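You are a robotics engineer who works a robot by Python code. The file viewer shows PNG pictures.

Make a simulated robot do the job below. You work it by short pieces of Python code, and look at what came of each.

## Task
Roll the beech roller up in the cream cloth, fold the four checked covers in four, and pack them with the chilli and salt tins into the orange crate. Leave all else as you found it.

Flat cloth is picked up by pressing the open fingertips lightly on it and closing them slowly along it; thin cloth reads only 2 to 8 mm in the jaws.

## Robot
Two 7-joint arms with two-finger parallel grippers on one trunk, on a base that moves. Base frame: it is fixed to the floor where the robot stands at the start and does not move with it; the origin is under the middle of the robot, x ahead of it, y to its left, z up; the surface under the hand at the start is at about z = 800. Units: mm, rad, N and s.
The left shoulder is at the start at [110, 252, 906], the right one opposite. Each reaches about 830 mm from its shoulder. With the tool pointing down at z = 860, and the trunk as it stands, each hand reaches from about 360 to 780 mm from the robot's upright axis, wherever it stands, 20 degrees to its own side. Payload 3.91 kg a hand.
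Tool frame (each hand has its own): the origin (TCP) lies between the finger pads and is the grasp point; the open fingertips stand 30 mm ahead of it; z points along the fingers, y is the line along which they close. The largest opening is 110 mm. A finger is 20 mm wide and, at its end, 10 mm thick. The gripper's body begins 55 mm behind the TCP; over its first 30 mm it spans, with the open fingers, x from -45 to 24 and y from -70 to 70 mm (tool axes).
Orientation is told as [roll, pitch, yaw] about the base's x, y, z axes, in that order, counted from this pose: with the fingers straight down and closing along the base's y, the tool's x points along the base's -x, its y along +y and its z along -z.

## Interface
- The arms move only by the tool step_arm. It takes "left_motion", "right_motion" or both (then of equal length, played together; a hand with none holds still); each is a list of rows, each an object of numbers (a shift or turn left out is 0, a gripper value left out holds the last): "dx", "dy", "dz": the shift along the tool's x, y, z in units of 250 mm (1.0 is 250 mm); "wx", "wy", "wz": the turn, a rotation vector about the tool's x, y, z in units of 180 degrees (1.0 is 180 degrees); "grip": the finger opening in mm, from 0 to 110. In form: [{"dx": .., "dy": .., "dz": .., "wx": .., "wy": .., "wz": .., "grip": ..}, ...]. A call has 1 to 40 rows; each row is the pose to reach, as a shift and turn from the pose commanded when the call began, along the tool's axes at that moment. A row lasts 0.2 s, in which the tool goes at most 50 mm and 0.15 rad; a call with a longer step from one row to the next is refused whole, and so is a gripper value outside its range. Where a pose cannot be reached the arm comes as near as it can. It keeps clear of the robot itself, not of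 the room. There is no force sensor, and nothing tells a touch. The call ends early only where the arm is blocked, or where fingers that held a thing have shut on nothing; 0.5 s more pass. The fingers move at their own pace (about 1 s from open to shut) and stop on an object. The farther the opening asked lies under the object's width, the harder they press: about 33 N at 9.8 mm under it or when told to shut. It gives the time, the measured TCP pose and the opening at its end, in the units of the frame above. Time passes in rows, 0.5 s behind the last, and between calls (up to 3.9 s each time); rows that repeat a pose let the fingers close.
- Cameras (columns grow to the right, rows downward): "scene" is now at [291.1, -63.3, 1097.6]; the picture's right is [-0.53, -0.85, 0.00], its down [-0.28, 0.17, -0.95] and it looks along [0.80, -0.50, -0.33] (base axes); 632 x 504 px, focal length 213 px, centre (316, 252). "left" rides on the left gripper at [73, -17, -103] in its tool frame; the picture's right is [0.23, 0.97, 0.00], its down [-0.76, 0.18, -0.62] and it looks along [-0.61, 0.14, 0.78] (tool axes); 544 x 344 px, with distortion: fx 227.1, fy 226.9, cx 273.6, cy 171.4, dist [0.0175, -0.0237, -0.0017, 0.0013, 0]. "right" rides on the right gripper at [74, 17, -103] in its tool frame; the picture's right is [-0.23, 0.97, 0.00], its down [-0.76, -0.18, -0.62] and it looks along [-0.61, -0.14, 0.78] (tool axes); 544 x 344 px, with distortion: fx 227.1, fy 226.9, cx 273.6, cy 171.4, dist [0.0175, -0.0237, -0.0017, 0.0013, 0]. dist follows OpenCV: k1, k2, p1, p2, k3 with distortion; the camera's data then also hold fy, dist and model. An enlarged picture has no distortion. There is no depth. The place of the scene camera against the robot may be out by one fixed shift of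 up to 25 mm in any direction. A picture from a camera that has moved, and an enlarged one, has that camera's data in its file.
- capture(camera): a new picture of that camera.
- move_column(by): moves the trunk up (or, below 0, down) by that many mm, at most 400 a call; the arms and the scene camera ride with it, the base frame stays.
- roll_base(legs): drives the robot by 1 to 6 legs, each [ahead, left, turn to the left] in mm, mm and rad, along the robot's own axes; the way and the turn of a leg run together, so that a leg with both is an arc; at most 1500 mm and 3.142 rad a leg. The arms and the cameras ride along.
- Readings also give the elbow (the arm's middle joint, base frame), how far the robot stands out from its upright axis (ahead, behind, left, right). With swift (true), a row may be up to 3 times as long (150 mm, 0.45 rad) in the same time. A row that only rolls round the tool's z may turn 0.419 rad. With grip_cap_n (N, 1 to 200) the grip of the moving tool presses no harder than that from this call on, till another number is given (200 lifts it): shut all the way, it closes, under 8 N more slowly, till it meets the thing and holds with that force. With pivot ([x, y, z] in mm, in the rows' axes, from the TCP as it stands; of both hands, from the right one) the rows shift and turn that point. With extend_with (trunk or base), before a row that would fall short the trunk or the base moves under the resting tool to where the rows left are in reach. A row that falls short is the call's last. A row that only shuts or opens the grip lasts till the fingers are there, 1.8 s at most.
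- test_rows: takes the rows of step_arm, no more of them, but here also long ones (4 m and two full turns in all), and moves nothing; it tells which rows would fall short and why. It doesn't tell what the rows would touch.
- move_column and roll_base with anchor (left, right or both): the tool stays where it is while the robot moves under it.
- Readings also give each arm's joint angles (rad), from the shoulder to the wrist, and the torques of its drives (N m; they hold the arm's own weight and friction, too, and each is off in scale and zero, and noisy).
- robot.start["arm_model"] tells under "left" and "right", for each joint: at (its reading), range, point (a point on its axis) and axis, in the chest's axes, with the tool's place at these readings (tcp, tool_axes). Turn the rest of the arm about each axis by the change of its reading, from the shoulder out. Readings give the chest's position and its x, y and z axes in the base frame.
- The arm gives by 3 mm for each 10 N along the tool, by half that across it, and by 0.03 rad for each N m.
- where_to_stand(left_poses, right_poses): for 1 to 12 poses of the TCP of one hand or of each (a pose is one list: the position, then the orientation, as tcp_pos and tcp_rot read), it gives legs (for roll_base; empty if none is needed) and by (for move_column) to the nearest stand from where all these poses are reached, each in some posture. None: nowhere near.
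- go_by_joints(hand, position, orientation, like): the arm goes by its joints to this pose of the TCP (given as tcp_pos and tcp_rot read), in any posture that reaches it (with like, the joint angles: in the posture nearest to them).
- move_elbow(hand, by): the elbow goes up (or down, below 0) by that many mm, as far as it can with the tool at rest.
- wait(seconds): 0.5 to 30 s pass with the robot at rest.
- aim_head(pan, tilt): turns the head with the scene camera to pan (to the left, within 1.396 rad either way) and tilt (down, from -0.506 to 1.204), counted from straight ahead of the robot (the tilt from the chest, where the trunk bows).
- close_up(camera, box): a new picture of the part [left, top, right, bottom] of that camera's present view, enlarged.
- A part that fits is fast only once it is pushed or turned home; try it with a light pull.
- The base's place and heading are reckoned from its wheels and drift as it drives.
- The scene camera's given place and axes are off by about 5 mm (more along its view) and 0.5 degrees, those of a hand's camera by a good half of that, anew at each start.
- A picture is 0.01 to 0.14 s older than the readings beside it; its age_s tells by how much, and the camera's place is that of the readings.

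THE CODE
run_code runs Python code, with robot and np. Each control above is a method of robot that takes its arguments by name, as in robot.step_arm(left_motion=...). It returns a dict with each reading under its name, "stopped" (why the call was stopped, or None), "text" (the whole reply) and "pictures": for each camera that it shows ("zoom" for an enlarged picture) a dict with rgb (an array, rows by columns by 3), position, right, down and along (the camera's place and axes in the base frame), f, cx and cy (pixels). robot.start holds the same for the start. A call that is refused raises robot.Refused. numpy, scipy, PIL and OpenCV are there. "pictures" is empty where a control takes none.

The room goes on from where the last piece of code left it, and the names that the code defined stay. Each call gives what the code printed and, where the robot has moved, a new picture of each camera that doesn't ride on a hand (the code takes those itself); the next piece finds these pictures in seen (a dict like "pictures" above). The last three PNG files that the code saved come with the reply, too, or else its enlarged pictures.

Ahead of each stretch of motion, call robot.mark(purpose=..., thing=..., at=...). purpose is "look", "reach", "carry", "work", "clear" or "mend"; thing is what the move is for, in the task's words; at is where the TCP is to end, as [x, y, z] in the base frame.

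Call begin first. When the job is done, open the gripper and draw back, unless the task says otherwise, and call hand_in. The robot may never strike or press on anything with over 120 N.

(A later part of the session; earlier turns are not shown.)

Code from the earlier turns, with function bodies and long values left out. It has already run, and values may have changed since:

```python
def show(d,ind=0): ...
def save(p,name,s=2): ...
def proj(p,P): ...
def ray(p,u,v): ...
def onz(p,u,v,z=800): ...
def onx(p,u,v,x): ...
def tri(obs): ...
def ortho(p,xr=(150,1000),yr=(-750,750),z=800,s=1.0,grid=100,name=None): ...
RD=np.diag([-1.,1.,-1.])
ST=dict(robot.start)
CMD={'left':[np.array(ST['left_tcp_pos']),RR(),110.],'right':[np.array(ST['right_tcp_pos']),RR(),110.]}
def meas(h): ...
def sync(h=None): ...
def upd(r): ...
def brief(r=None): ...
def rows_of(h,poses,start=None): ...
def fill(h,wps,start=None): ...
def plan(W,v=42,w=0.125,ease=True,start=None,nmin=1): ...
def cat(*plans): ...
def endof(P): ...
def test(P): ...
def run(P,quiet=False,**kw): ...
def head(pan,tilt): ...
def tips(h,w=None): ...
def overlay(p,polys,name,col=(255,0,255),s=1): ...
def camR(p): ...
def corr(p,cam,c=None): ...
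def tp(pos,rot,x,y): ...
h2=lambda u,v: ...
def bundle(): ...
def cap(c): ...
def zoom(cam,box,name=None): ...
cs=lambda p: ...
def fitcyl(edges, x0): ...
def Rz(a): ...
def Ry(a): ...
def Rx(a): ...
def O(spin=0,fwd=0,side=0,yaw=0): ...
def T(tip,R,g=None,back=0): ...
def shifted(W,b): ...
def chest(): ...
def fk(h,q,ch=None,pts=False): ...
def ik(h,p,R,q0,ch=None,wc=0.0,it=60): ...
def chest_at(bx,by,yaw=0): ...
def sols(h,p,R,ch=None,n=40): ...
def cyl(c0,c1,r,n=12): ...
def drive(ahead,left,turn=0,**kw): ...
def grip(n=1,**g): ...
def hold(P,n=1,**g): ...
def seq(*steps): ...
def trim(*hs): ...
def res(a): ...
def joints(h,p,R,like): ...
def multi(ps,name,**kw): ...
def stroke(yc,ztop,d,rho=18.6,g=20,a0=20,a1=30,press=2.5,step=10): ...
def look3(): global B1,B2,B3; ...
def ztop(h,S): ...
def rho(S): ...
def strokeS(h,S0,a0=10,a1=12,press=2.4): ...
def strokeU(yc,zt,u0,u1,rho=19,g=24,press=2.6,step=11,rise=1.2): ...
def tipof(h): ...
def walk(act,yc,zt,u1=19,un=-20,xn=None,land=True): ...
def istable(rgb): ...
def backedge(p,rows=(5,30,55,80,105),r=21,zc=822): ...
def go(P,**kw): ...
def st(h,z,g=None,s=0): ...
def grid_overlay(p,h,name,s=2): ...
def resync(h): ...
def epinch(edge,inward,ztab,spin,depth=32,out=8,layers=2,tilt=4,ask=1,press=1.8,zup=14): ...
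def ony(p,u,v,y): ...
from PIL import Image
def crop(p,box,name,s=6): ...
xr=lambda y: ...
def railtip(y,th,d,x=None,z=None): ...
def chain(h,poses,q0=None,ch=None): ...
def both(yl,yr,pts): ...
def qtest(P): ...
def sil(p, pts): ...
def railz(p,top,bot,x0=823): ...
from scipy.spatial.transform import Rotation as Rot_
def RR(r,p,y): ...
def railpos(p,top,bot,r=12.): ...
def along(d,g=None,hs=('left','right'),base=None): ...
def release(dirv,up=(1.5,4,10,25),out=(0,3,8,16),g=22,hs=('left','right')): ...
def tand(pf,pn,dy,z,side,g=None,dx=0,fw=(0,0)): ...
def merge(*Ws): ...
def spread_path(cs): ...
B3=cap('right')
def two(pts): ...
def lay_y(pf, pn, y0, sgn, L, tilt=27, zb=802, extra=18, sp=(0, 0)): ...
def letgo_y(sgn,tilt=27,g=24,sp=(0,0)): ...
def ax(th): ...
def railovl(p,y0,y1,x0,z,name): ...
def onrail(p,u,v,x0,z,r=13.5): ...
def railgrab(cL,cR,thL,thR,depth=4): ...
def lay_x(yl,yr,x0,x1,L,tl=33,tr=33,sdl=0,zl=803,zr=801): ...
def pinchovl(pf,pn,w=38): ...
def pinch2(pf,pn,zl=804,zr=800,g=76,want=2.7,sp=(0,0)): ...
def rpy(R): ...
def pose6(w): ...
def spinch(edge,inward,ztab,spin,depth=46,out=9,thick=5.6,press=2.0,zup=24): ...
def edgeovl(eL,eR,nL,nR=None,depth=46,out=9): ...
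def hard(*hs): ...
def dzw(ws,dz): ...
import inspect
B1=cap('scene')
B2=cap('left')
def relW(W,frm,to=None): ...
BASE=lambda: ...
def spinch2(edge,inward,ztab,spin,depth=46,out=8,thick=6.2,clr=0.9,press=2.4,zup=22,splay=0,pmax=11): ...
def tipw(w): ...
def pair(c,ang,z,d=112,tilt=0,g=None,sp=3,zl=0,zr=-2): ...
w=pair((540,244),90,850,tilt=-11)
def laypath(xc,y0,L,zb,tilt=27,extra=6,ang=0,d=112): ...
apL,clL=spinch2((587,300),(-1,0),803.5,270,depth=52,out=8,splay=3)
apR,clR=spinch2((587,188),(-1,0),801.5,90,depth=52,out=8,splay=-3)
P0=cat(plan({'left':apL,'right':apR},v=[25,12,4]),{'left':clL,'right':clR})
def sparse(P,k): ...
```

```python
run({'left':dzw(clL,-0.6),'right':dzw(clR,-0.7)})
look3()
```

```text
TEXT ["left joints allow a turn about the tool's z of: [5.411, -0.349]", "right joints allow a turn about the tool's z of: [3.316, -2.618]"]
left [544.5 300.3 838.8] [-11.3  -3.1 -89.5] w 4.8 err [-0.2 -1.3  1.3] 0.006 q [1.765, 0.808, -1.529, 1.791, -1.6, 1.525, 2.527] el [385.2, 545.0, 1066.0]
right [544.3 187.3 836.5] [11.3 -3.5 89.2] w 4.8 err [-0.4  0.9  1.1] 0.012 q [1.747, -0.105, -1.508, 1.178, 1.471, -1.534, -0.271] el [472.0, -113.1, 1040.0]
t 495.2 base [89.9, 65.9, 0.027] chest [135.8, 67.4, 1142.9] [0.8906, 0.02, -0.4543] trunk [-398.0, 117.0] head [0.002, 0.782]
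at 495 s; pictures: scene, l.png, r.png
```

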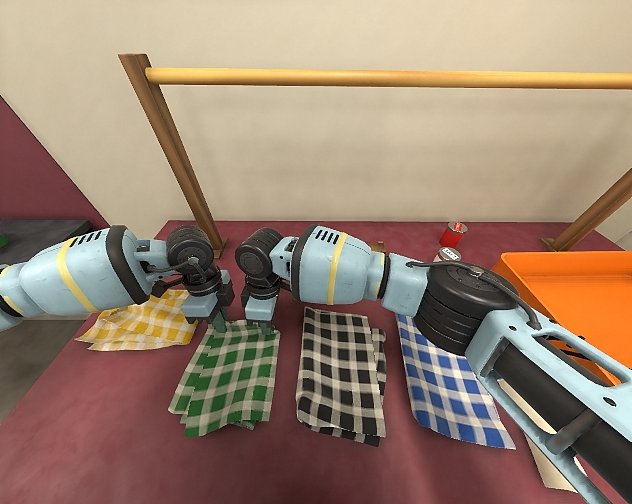

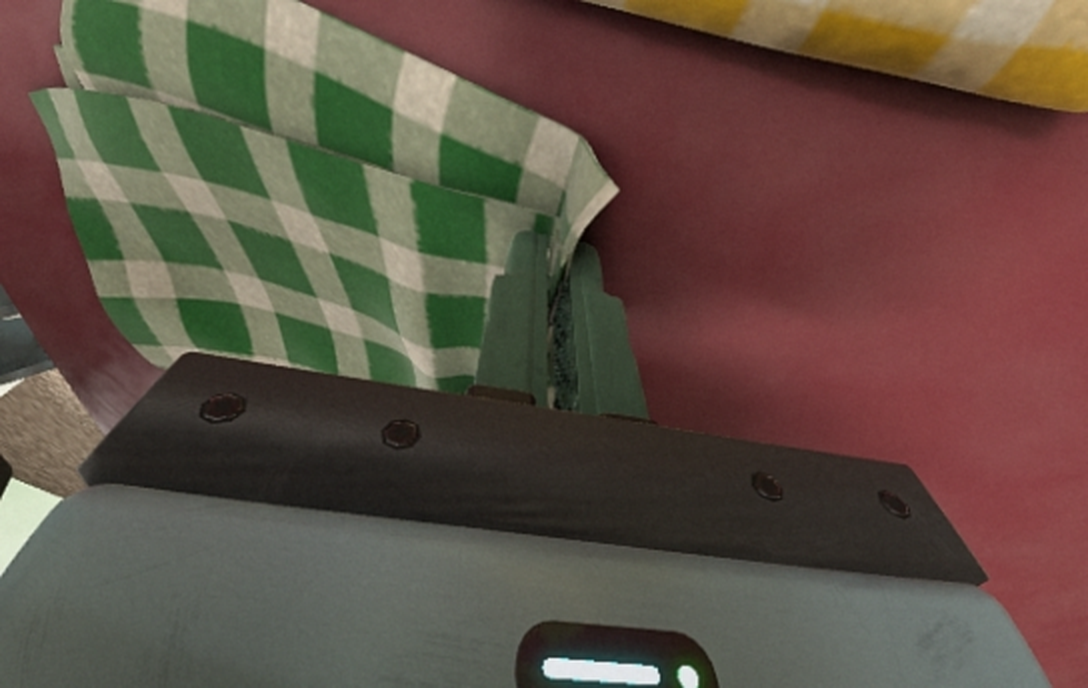

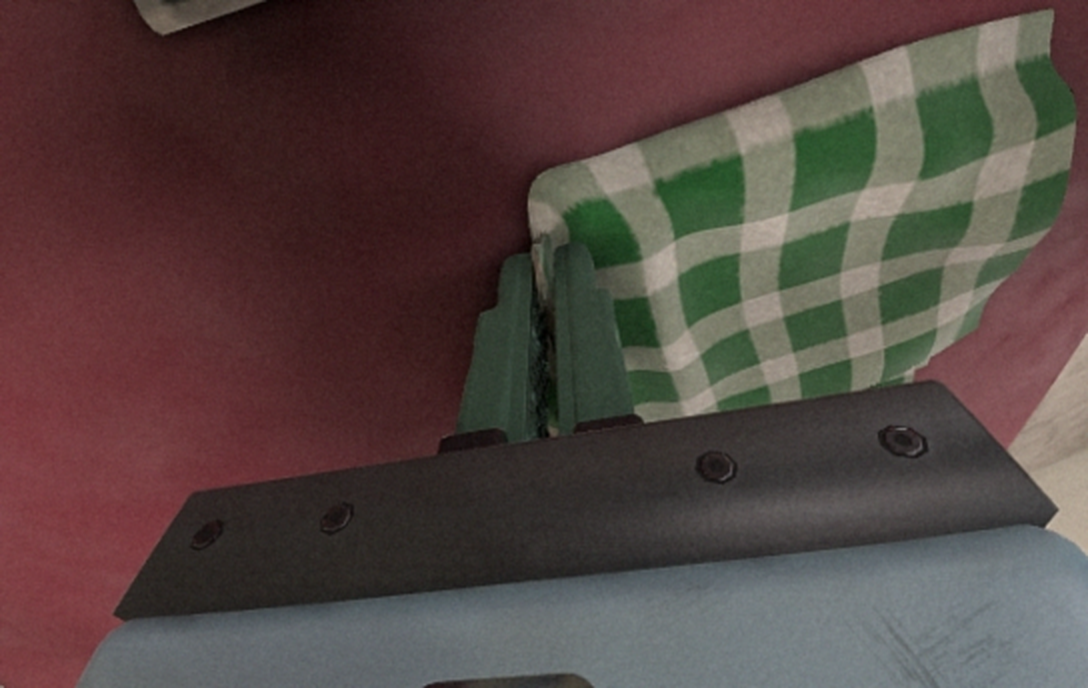

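```python
robot.mark(purpose='carry',thing='green checked cover',at=[525,-570,850])
go(plan(pair((533,244),90,870,tilt=-7),v=22))
look3()
Z1=zoom('left',[200,20,400,200],'z1.png'); Z2=zoom('right',[190,40,390,220],'z2.png')
Z3=zoom('scene',[150,280,290,450],'z3.png')
```

```text
4 rows: every row is in reach
TEXT ["left joints allow a turn about the tool's z of: [5.585, -0.349]", "right joints allow a turn about the tool's z of: [3.142, -2.793]"]
left [536.8 301.7 900.7] [ -7.3  -3.3 -89.8] w 4.8 err [0.1 0.1 1. ] 0.009 q [1.848, 0.869, -1.464, 1.925, -1.562, 1.592, 2.599] el [377.0, 560.0, 1091.0]
right [536.8 186.9 898.5] [ 7.2 -3.4 89.4] w 4.0 err [0.1 0.5 0.8] 0.009 q [1.848, -0.072, -1.47, 1.333, 1.487, -1.595, -0.148] el [482.0, -122.8, 1073.1]
t 496.3 base [89.9, 65.9, 0.027] chest [136.1, 67.4, 1143.0] [0.8906, 0.02, -0.4543] trunk [-398.0, 117.0] head [0.002, 0.782]
at 496 s; pictures: scene, z1.png, z2.png, z3.png
```

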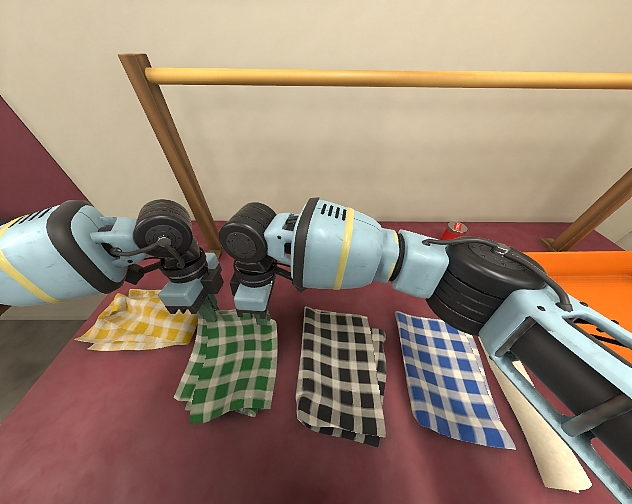

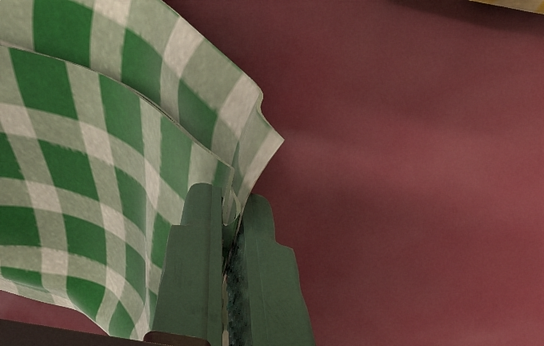

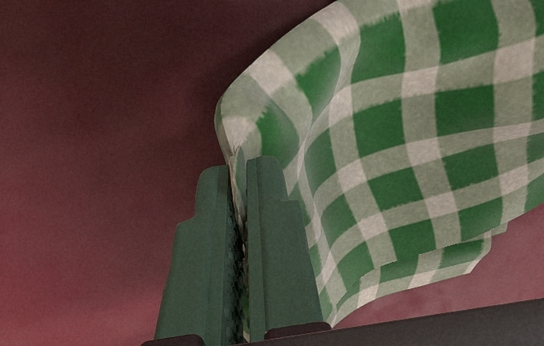

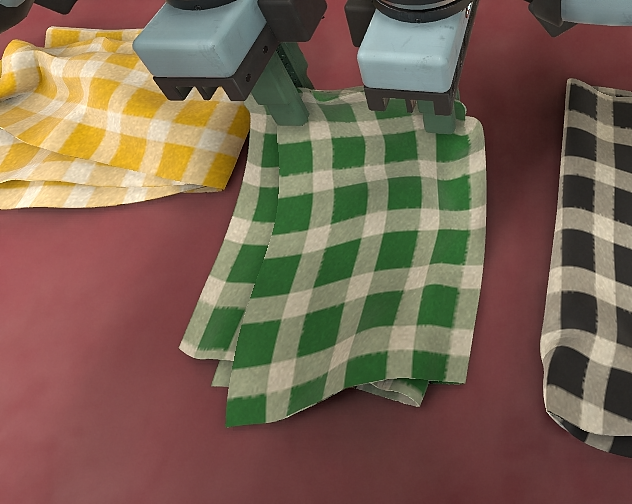

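```python
stand=(105,-480,-0.35)
Wc=merge(pair((525,-690),3,1130,tilt=5),*laypath(525,-790,195,806,ang=3))
Wrel=relW(Wc,stand)
W1=merge(pair((525,240),89,960,tilt=-3),pair((525,215),80,1035,tilt=0),pair((535,130),52,1090),{h:Wrel[h][:1] for h in Wrel})
P1=plan(W1,v=36,w=0.11)
print(qtest(cat(P1,plan({h:Wrel[h][1:] for h in Wrel},start=endof(P1)))))
go(P1)
look3()
```

```text
every row is in reach
15 rows: every row is in reach
TEXT ["left joints allow a turn about the tool's z of: [4.538, -1.745]", "right joints allow a turn about the tool's z of: [2.094, -4.014]"]
left [ 606.5   51.5 1160.9] [   4.9   -3.2 -155.5] w 4.8 err [-2.5 -0.1  1.1] 0.005 q [2.384, 0.075, -1.401, 1.169, -1.265, 1.789, 1.585] el [461.0, 321.9, 1250.9]
right [ 505.7    1.8 1158.3] [-4.9 -3.6 24.7] w 3.8 err [ 1.4 -1.9  0.5] 0.011 q [2.531, 0.421, -1.475, 1.831, 1.988, -1.772, 1.049] el [440.0, -286.8, 1284.9]
t 499.9 base [89.9, 66.0, 0.027] chest [136.1, 67.7, 1142.9] [0.8905, 0.02, -0.4545] trunk [-398.0, 117.0] head [0.002, 0.782]
at 501 s; pictures: scene, l.png, r.png
```

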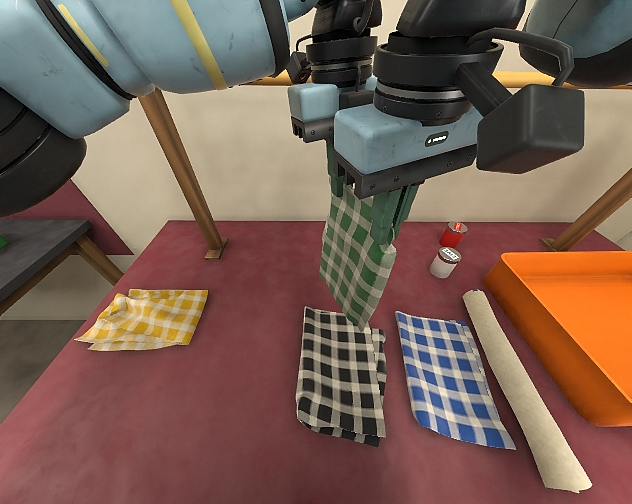

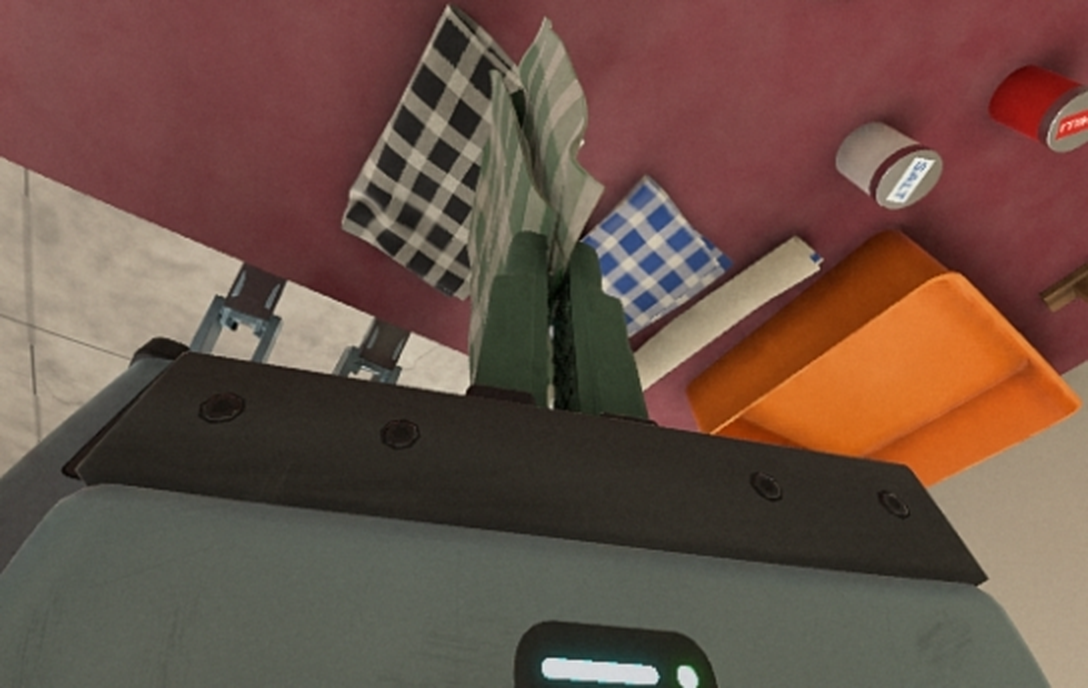

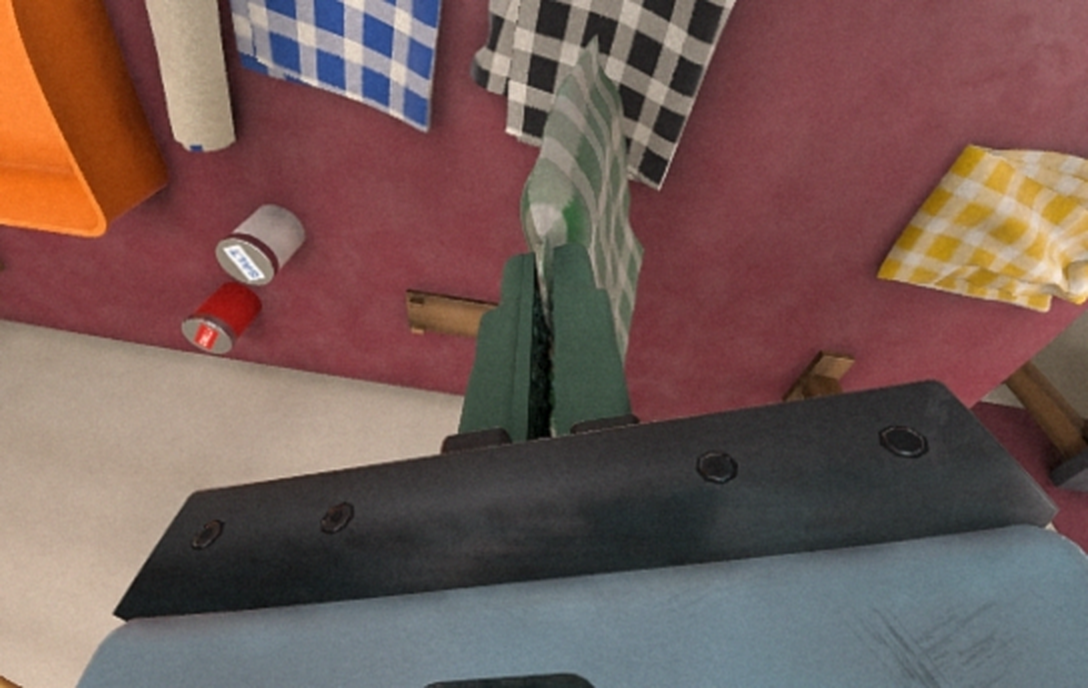

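```python
Zs=zoom('scene',[290,170,420,345],'z1.png')
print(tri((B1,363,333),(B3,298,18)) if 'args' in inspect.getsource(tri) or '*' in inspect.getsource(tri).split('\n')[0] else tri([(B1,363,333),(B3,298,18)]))
ortho(B2,(330,830),(-950,-250),900,1.5,50,'o.png');
```

```text
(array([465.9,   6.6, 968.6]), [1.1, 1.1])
at 501 s; pictures: z1.png, o.png
```

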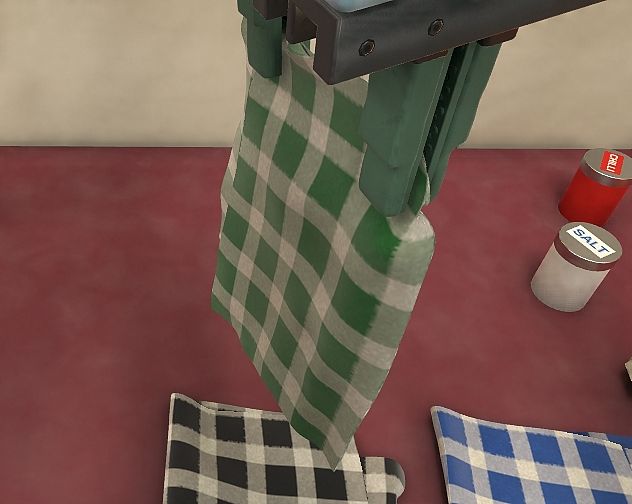

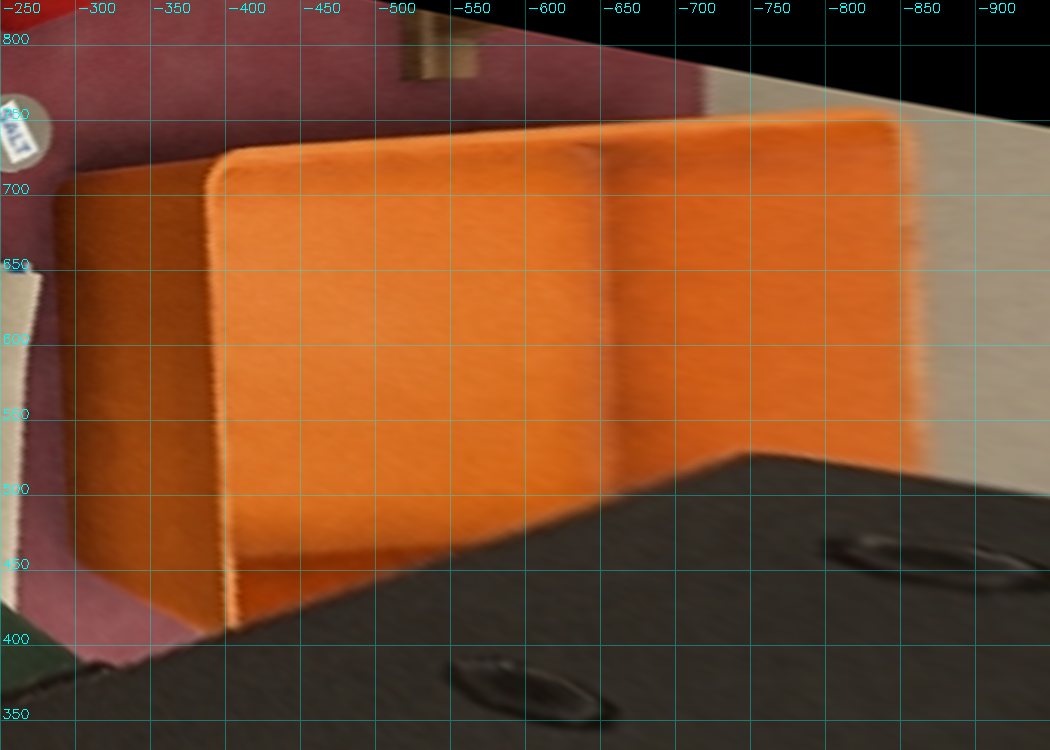

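```python
def legs_to(tgt,frac=None):
    b=BASE(); th=tgt[2]-b[2]
    d=Rz(-np.degrees(b[2]))[:2,:2]@(np.array(tgt[:2])-b[:2])
    def arc(d,th):
        if abs(th)<1e-4: return [float(d[0]),float(d[1]),0.]
        A=np.array([[np.sin(th),-(1-np.cos(th))],[1-np.cos(th),np.sin(th)]])/th
        a=np.linalg.solve(A,d); return [float(a[0]),float(a[1]),float(th)]
    if frac: return [arc(d*frac,0),arc(d*(1-frac),th)]
    return [arc(d,th)]
def drive_legs(legs,**kw):
    c0,R0_=chest(); b0=BASE(); r=robot.roll_base(legs=legs,**kw); upd(r); b1=BASE()
    Rr=Rz(np.degrees(b1[2]-b0[2]))
    for h in CMD:
        CMD[h][0]=np.r_[b1[:2],0]+Rr@(CMD[h][0]-np.r_[b0[:2],0]); CMD[h][1]=Rr@CMD[h][1]
    brief(r); return r
L_=legs_to(stand,0.55); print(L_)
robot.mark(purpose='carry',thing='green checked cover',at=[525,-690,1160])
drive_legs(L_)
look3()
```

```text
[[0.19485810963874212, -300.4147550559345, 0.0], [46.489684938871044, -242.8457152168238, -0.377]]
left [ 584.7 -671.4 1161.1] [   4.9   -3.1 -176.3] w 4.8 err [-3.6  0.8  1.3] 0.006 q [2.384, 0.075, -1.401, 1.169, -1.265, 1.789, 1.585] el [545.0, -365.8, 1250.8]
right [ 473.  -681.9 1157.9] [-4.9 -3.4  3.9] w 3.8 err [-0.4 -2.4  0.1] 0.008 q [2.531, 0.421, -1.475, 1.831, 1.988, -1.773, 1.049] el [308.9, -928.0, 1284.9]
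t 507.2 base [108.8, -473.0, -0.339] chest [150.7, -489.1, 1143.2] [0.8395, -0.2976, -0.4546] trunk [-398.0, 117.0] head [0.002, 0.782]
at 508 s; pictures: scene, l.png, r.png
```

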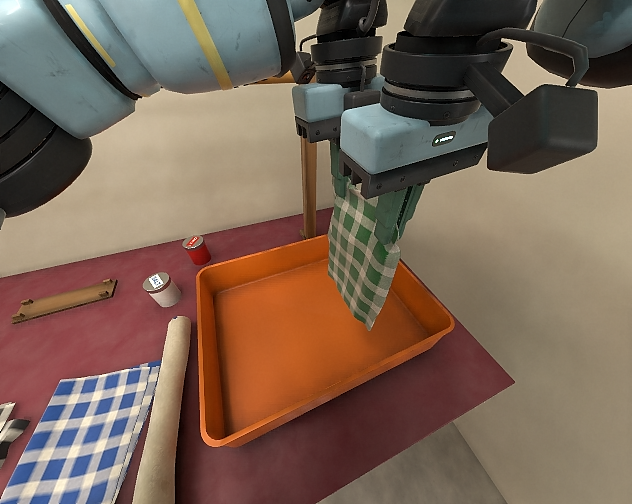

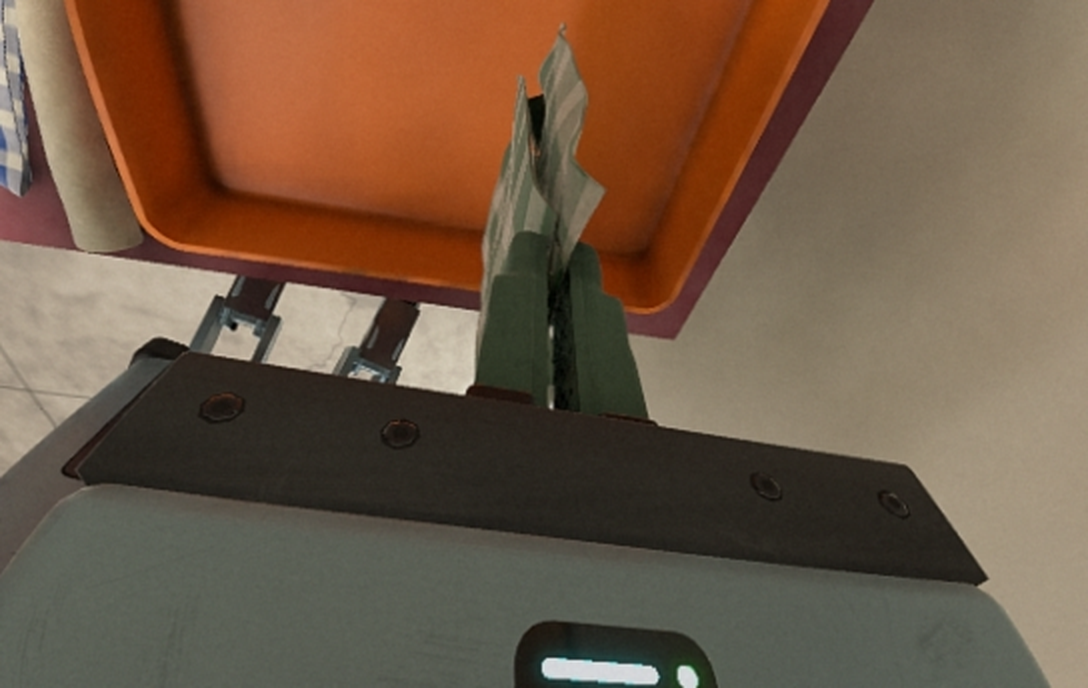

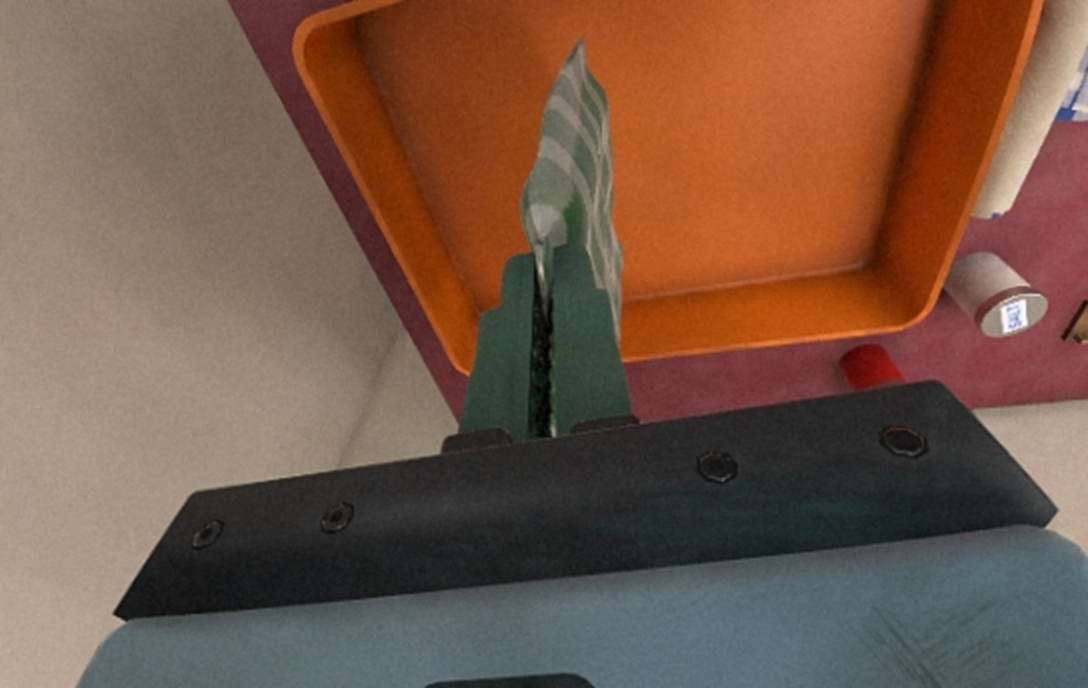

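```python
ims=[ortho(p,(350,800),(-930,-340),900,0.9,50) for p in (B1,B2,B3)]
ims2=[ortho(p,(350,800),(-930,-340),806,0.9,50) for p in (B1,B2,B3)]
Image.fromarray(np.vstack([np.hstack(ims),np.hstack(ims2)])).save('o.png')
# floor corners
print('near-left floor',tri([(B2,218/2,186/2),(B1,226,432)]))
print('near-right floor',tri([(B2,648/2,250/2),(B3,358/2,20/2)]))
print('far-left floor',tri([(B3,872/2,266/2),(B1,215,293)]))
print('near-right rim',tri([(B2,664/2,310/2),(B3,300/2,24/2),(B1,455,323)]))
print('near-left rim',tri([(B2,155/2,238/2),(B1,208,444)]))
print('far-left rim',tri([(B3,922/2,320/2),(B1,199,270)]))
save(B1,'s.png')
```

```text
near-left floor (array([ 408.4, -421.3,  824.1]), [7.2, 7.2])
near-right floor (array([ 426. , -871.4,  782.9]), [4.6, 4.6])
far-left floor (array([ 710.4, -398.2,  822.4]), [0.3, 0.3])
near-right rim (array([ 418.5, -864.4,  895.7]), [3.9, 8.3, 4.7])
near-left rim (array([ 391.3, -410.4,  899.4]), [0.3, 0.3])
far-left rim (array([ 713.1, -391.1,  910.9]), [2.3, 2.3])
at 508 s; pictures: o.png, s.png
```

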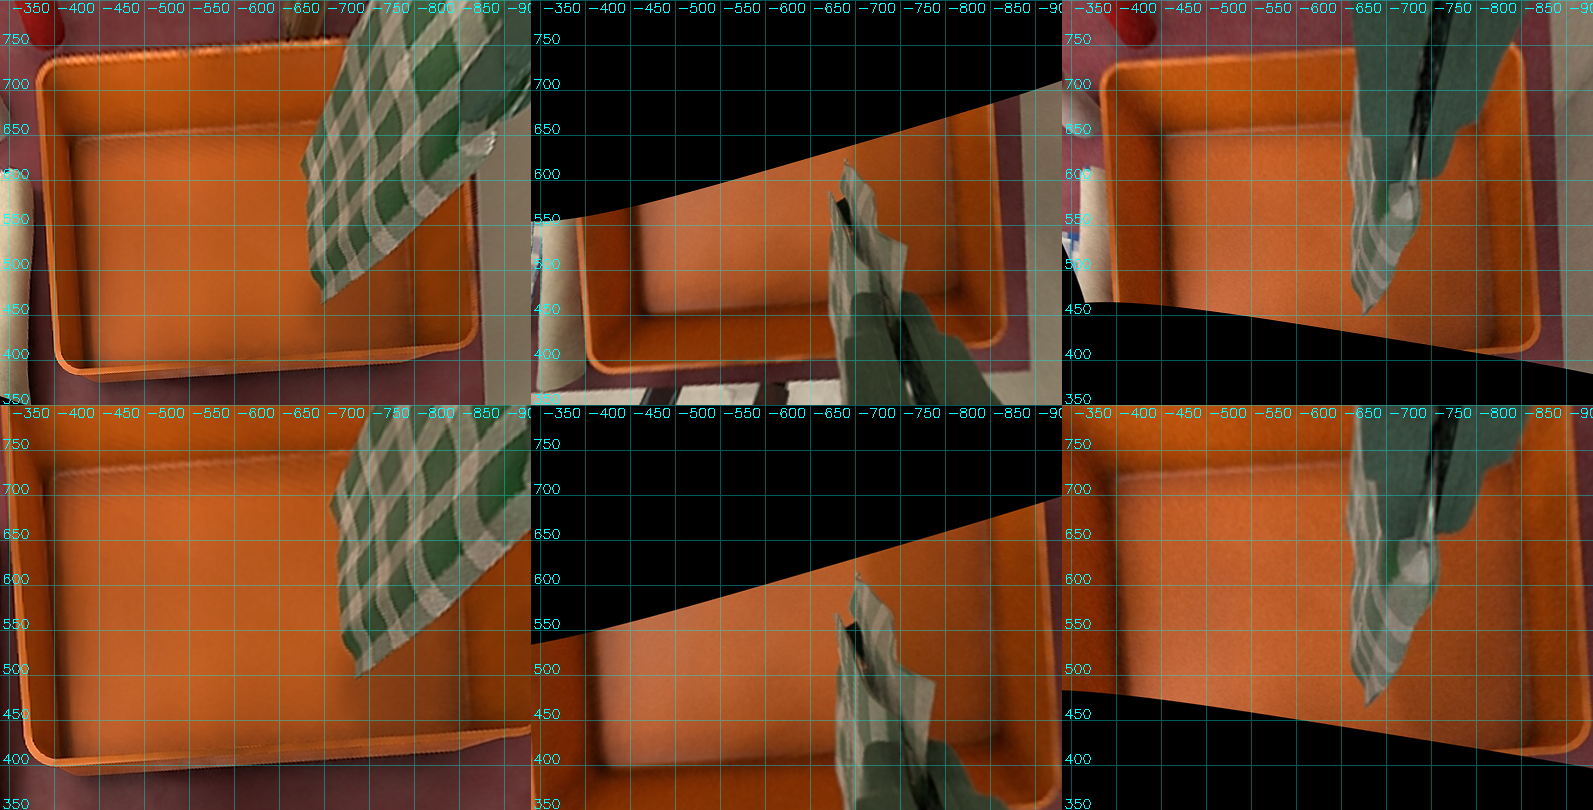

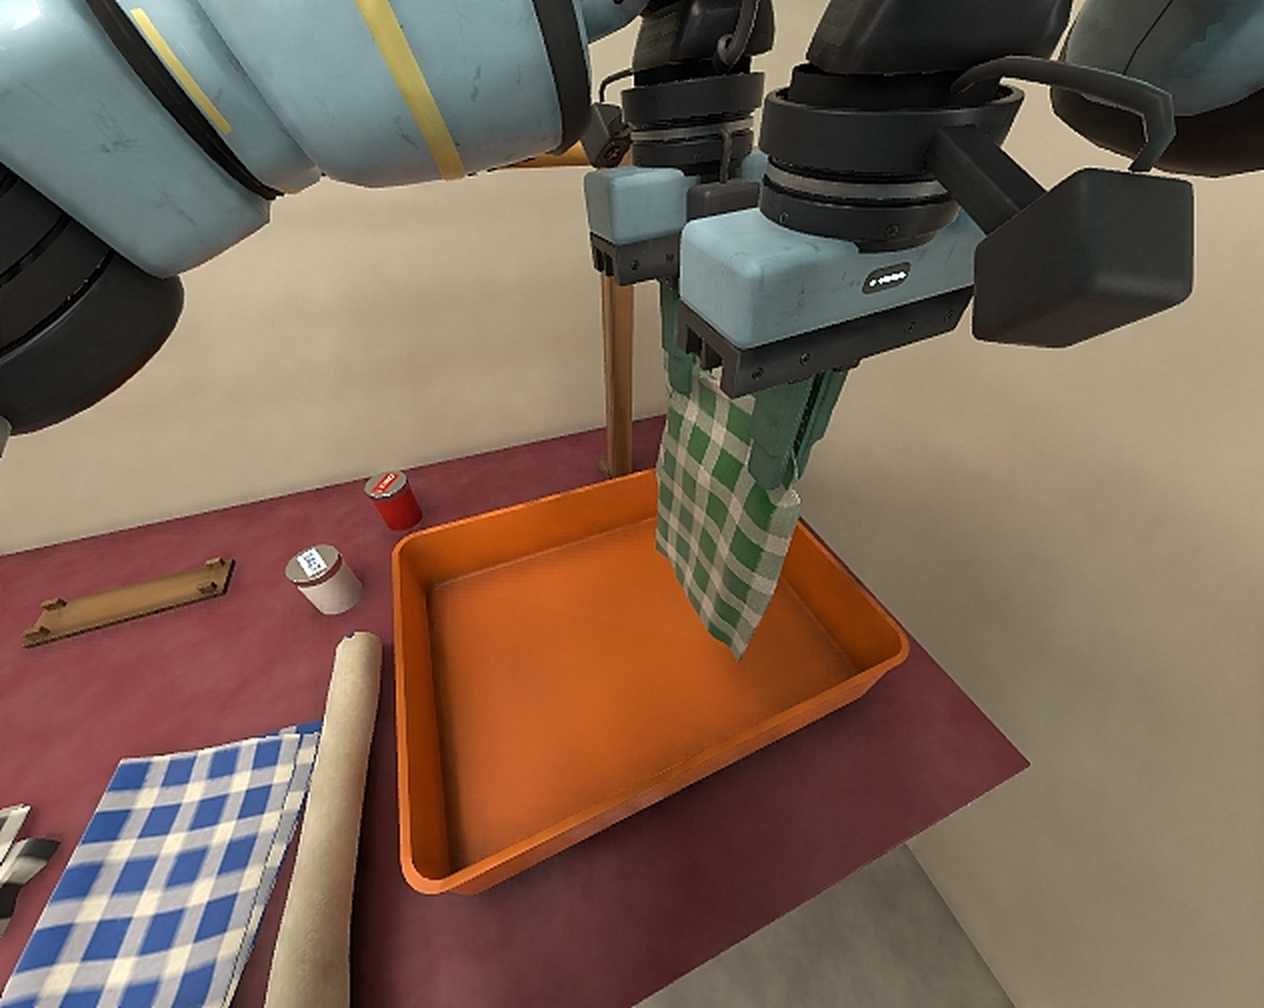

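```python
CC=np.array([569.,-627.]); CY=3.6
def CR(u,v): return CC+Rz(CY)[:2,:2]@np.array([u,v],float)
def gpts(h,w):
    p,R,g=w; s=1 if h=='right' else -1
    pts=[[x,y,z] for x in(-45,24) for y in np.linspace(-70,70,8) for z in(-55,-70,-85,-110)]
    pts+=[[x,s*y,z] for x,z in((60,-110),(75,-100),(90,-90),(105,-110)) for y in(-8,17,42)]
    pts+=[[x,sg*(g/2+t),z] for x in(-10,10) for sg in(-1,1) for t,z in((10,30),(14,5),(18,-30),(18,-55))]
    return p+np.array(pts)@R.T
def clear(P,rim=902,hu=160,hv=222):
    out={}
    for h in P:
        m=1e9
        for w in P[h]:
            X=gpts(h,w); uv=(X[:,:2]-CC)@Rz(CY)[:2,:2]
            din=np.minimum(hu-abs(uv[:,0]),hv-abs(uv[:,1]))      # >0 inside
            dh=np.where(din>0,din,np.maximum(-din-12,0)); dz=np.maximum(X[:,2]-rim,0)
            m=min(m,np.hypot(dh,dz).min())
        out[h]=round(float(m),1)
    return out
def cpath(u,pts,zb,d=112,sp=2.5,g=None): return merge(*[pair(CR(u,v),CY,zb+z,d,t,g,sp) for v,z,t in pts])
Wl=cpath(-25,[(-140,290,6),(-182,228,9),(-160,193,13),(-120,162,17),(-60,108,20),(0,45,20),(28,16,20)],806)
Pl=plan(Wl,v=[36,30,26,30,30,28,18])
Wg=cpath(-25,[(30,15,20),(36,14.5,19),(46,15,17),(58,17,14),(68,28,11),(72,55,7)],806,g=24)
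Pg={h:[(w[0],w[1],w[2]) for w in Wg[h]] for h in Wg}
print(clear(Pl),clear(Pg),qtest(cat(Pl,Pg)))
robot.mark(purpose='carry',thing='green checked cover',at=[*CR(-25,28),850])
go(Pl)
look3()
```

```text
{'left': 36.9, 'right': 13.3} {'left': 36.5, 'right': 12.3} left hand would fall short: row 3, 4, 5, 6 (row 3: the arm would meet the robot's body; short by 16.0 mm and 0.0 rad; another posture of the arm reaches the last pose; with extend_with the robot looks for a place from which the rows are in reach)
18 rows: left hand would fall short: row 3, 4, 5, 6 (row 3: the arm would meet the robot's body; short by 16.0 mm and 0.0 rad; another posture of the arm reaches the last pose; with extend_with the robot looks for a place from which the rows are in reach)
Traceback (most recent call last):
  File "code221", line 27, in <module>
    go(Pl)
    ~~^^^^
  File "code71", line 4, in go
    if r is None or 'short' in r['text']: raise RuntimeError('test failed, nothing moved')
                                          ^^^^^^^^^^^^^^^^^^^^^^^^^^^^^^^^^^^^^^^^^^^^^^^^
RuntimeError: test failed, nothing moved
at 510 s; pictures: scene
```

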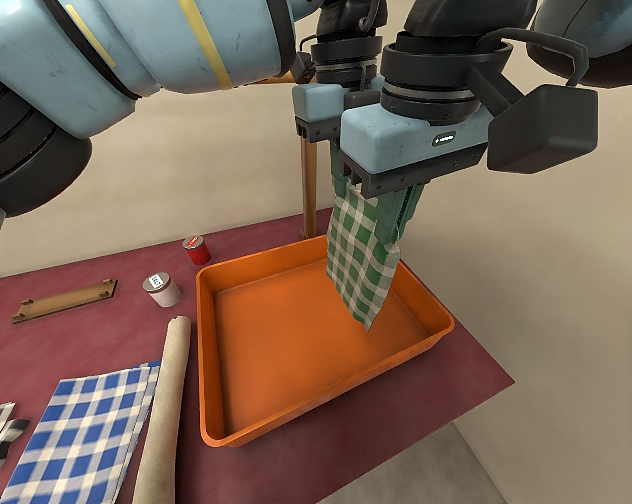

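```python
for name,pts in {'A':[(-110,280,14),(-175,222,20),(-160,193,20),(-120,162,20),(-60,108,20),(0,45,20),(28,16,20)],
                 'B':[(-105,280,15),(-165,220,22),(-150,193,22),(-110,162,22),(-50,108,21),(8,45,20),(36,16,20)],
                 'C':[(-100,280,14),(-150,220,20),(-138,193,20),(-100,162,20),(-42,108,20),(16,45,20),(44,16,20)]}.items():
    Pl=plan(cpath(-25,pts,806),v=[36,30,26,30,30,28,18]); print(name,clear(Pl),qtest(Pl))
```

```text
A {'left': 36.9, 'right': 13.3} every row is in reach
B {'left': 36.9, 'right': 13.3} every row is in reach
C {'left': 36.9, 'right': 13.3} every row is in reach
at 510 s; pictures: scene
```

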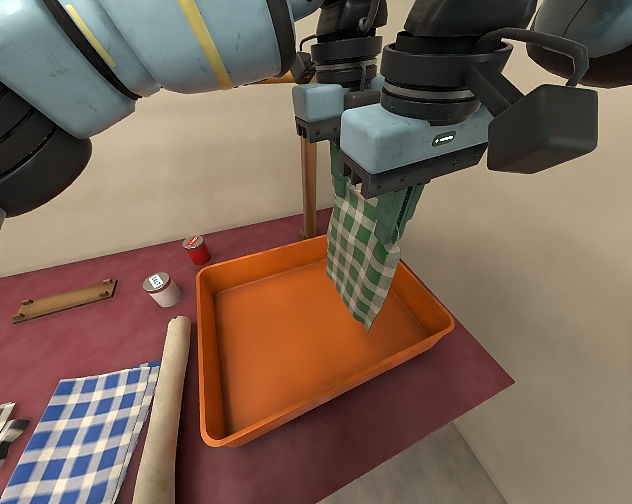

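```python
Pl=plan(cpath(-25,[(-105,280,14),(-166,222,20),(-152,193,20),(-114,162,20),(-55,108,20),(3,45,20),(31,16,20)],806),v=[30,24,20,28,30,28,18])
robot.mark(purpose='carry',thing='green checked cover',at=[*CR(-25,31),850])
go(Pl)
look3()
```

```text
19 rows: every row is in reach
TEXT ["left joints allow a turn about the tool's z of: [4.538, -1.396]", "right joints allow a turn about the tool's z of: [1.745, -4.363]"]
left [ 593.8 -582.7  853. ] [  20.2   -2.4 -176.7] w 4.8 err [-4.9  1.1  2.8] 0.011 q [1.847, 0.56, -1.641, 1.801, -1.761, 1.087, 1.662] el [576.9, -211.9, 1076.1]
right [ 486.  -591.7  849.7] [-19.9  -2.9   4.7] w 4.0 err [ 1.7 -0.7  1.5] 0.011 q [2.037, -0.009, -1.892, 1.77, 1.386, -1.588, 1.393] el [407.0, -814.1, 1124.9]
t 513.7 base [108.8, -473.1, -0.339] chest [150.3, -488.7, 1144.6] [0.8407, -0.2982, -0.452] trunk [-398.0, 117.0] head [0.002, 0.782]
at 514 s; pictures: scene, l.png, r.png
```

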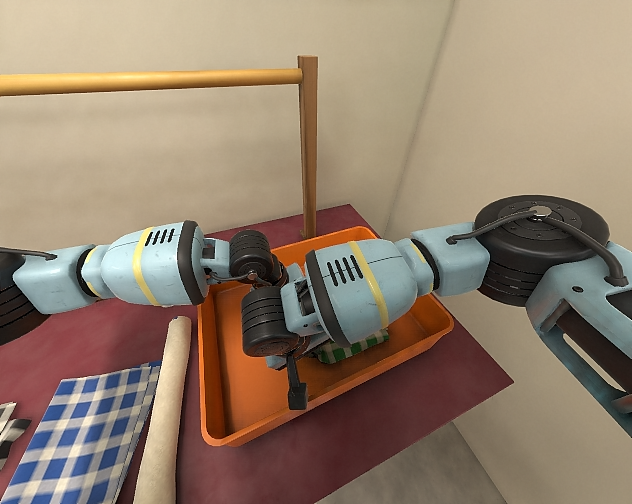

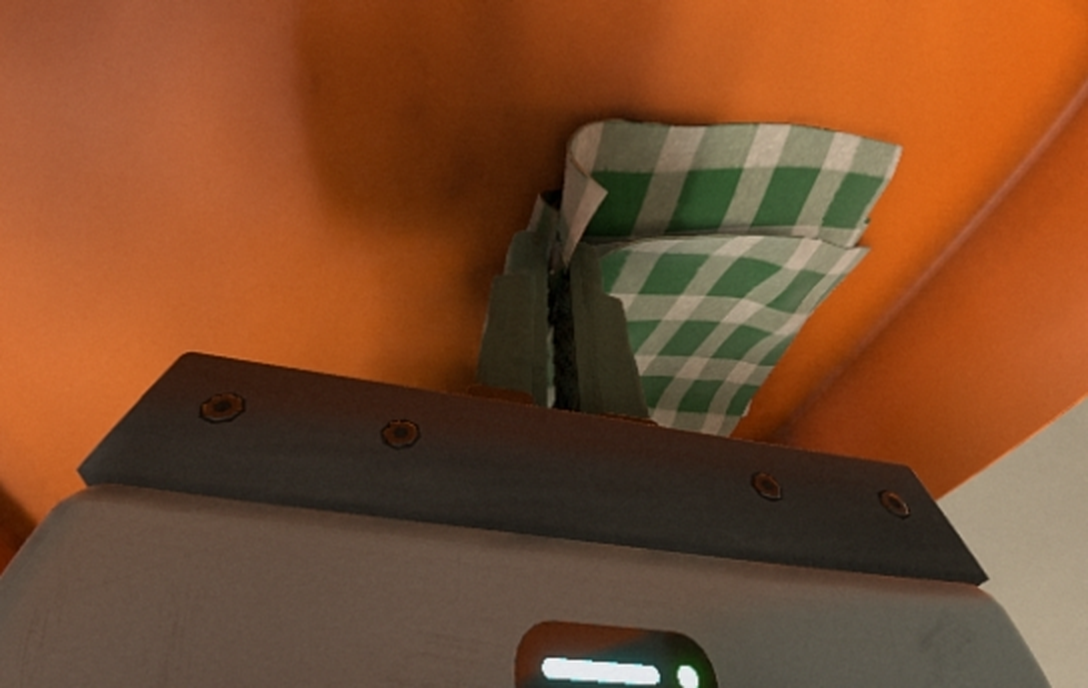

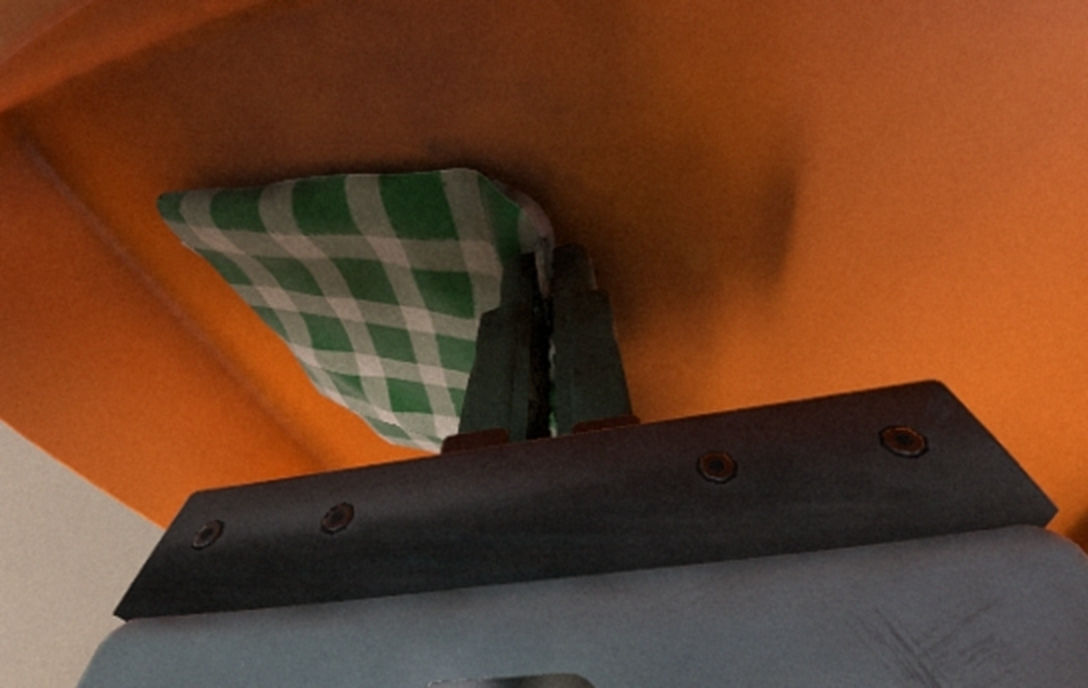

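```python
robot.mark(purpose='clear',thing='green checked cover',at=[*CR(-25,80),930])
Wg=cpath(-25,[(32,15,20),(35,14,20),(42,13,19),(52,13,17),(63,14,15),(73,19,12),(79,36,9),(80,68,6),(80,100,4)],806,g=24)
Pg={h:[(w[0],w[1],w[2]) for w in Wg[h]] for h in Wg}
print(clear(Pg))
go(Pg)
look3()
ims=[ortho(p,(400,720),(-870,-480),812,1.6,50) for p in (B2,B3)]
Image.fromarray(np.hstack(ims)).save('o.png')
```

```text
{'left': 35.6, 'right': 11.4}
9 rows: every row is in reach
TEXT ["left joints allow a turn about the tool's z of: [4.538, -1.222]", "right joints allow a turn about the tool's z of: [1.571, -4.363]"]
left [ 591.3 -541.5  937.5] [   4.1   -2.5 -176.2] w 23.8 err [-4.8  1.5  1.6] 0.007 q [2.066, 0.545, -1.623, 1.824, -1.525, 1.45, 1.686] el [584.0, -219.0, 1140.1]
right [ 482.5 -552.1  934.2] [-3.7 -3.1  3.9] w 24.0 err [ 0.8 -1.9  0.3] 0.012 q [2.094, 0.077, -1.649, 1.852, 1.534, -1.538, 1.368] el [399.0, -840.0, 1149.0]
t 515.9 base [108.8, -473.1, -0.339] chest [150.9, -488.7, 1143.2] [0.8396, -0.2978, -0.4542] trunk [-398.0, 117.0] head [0.002, 0.782]
at 516 s; pictures: scene, l.png, r.png, o.png
```

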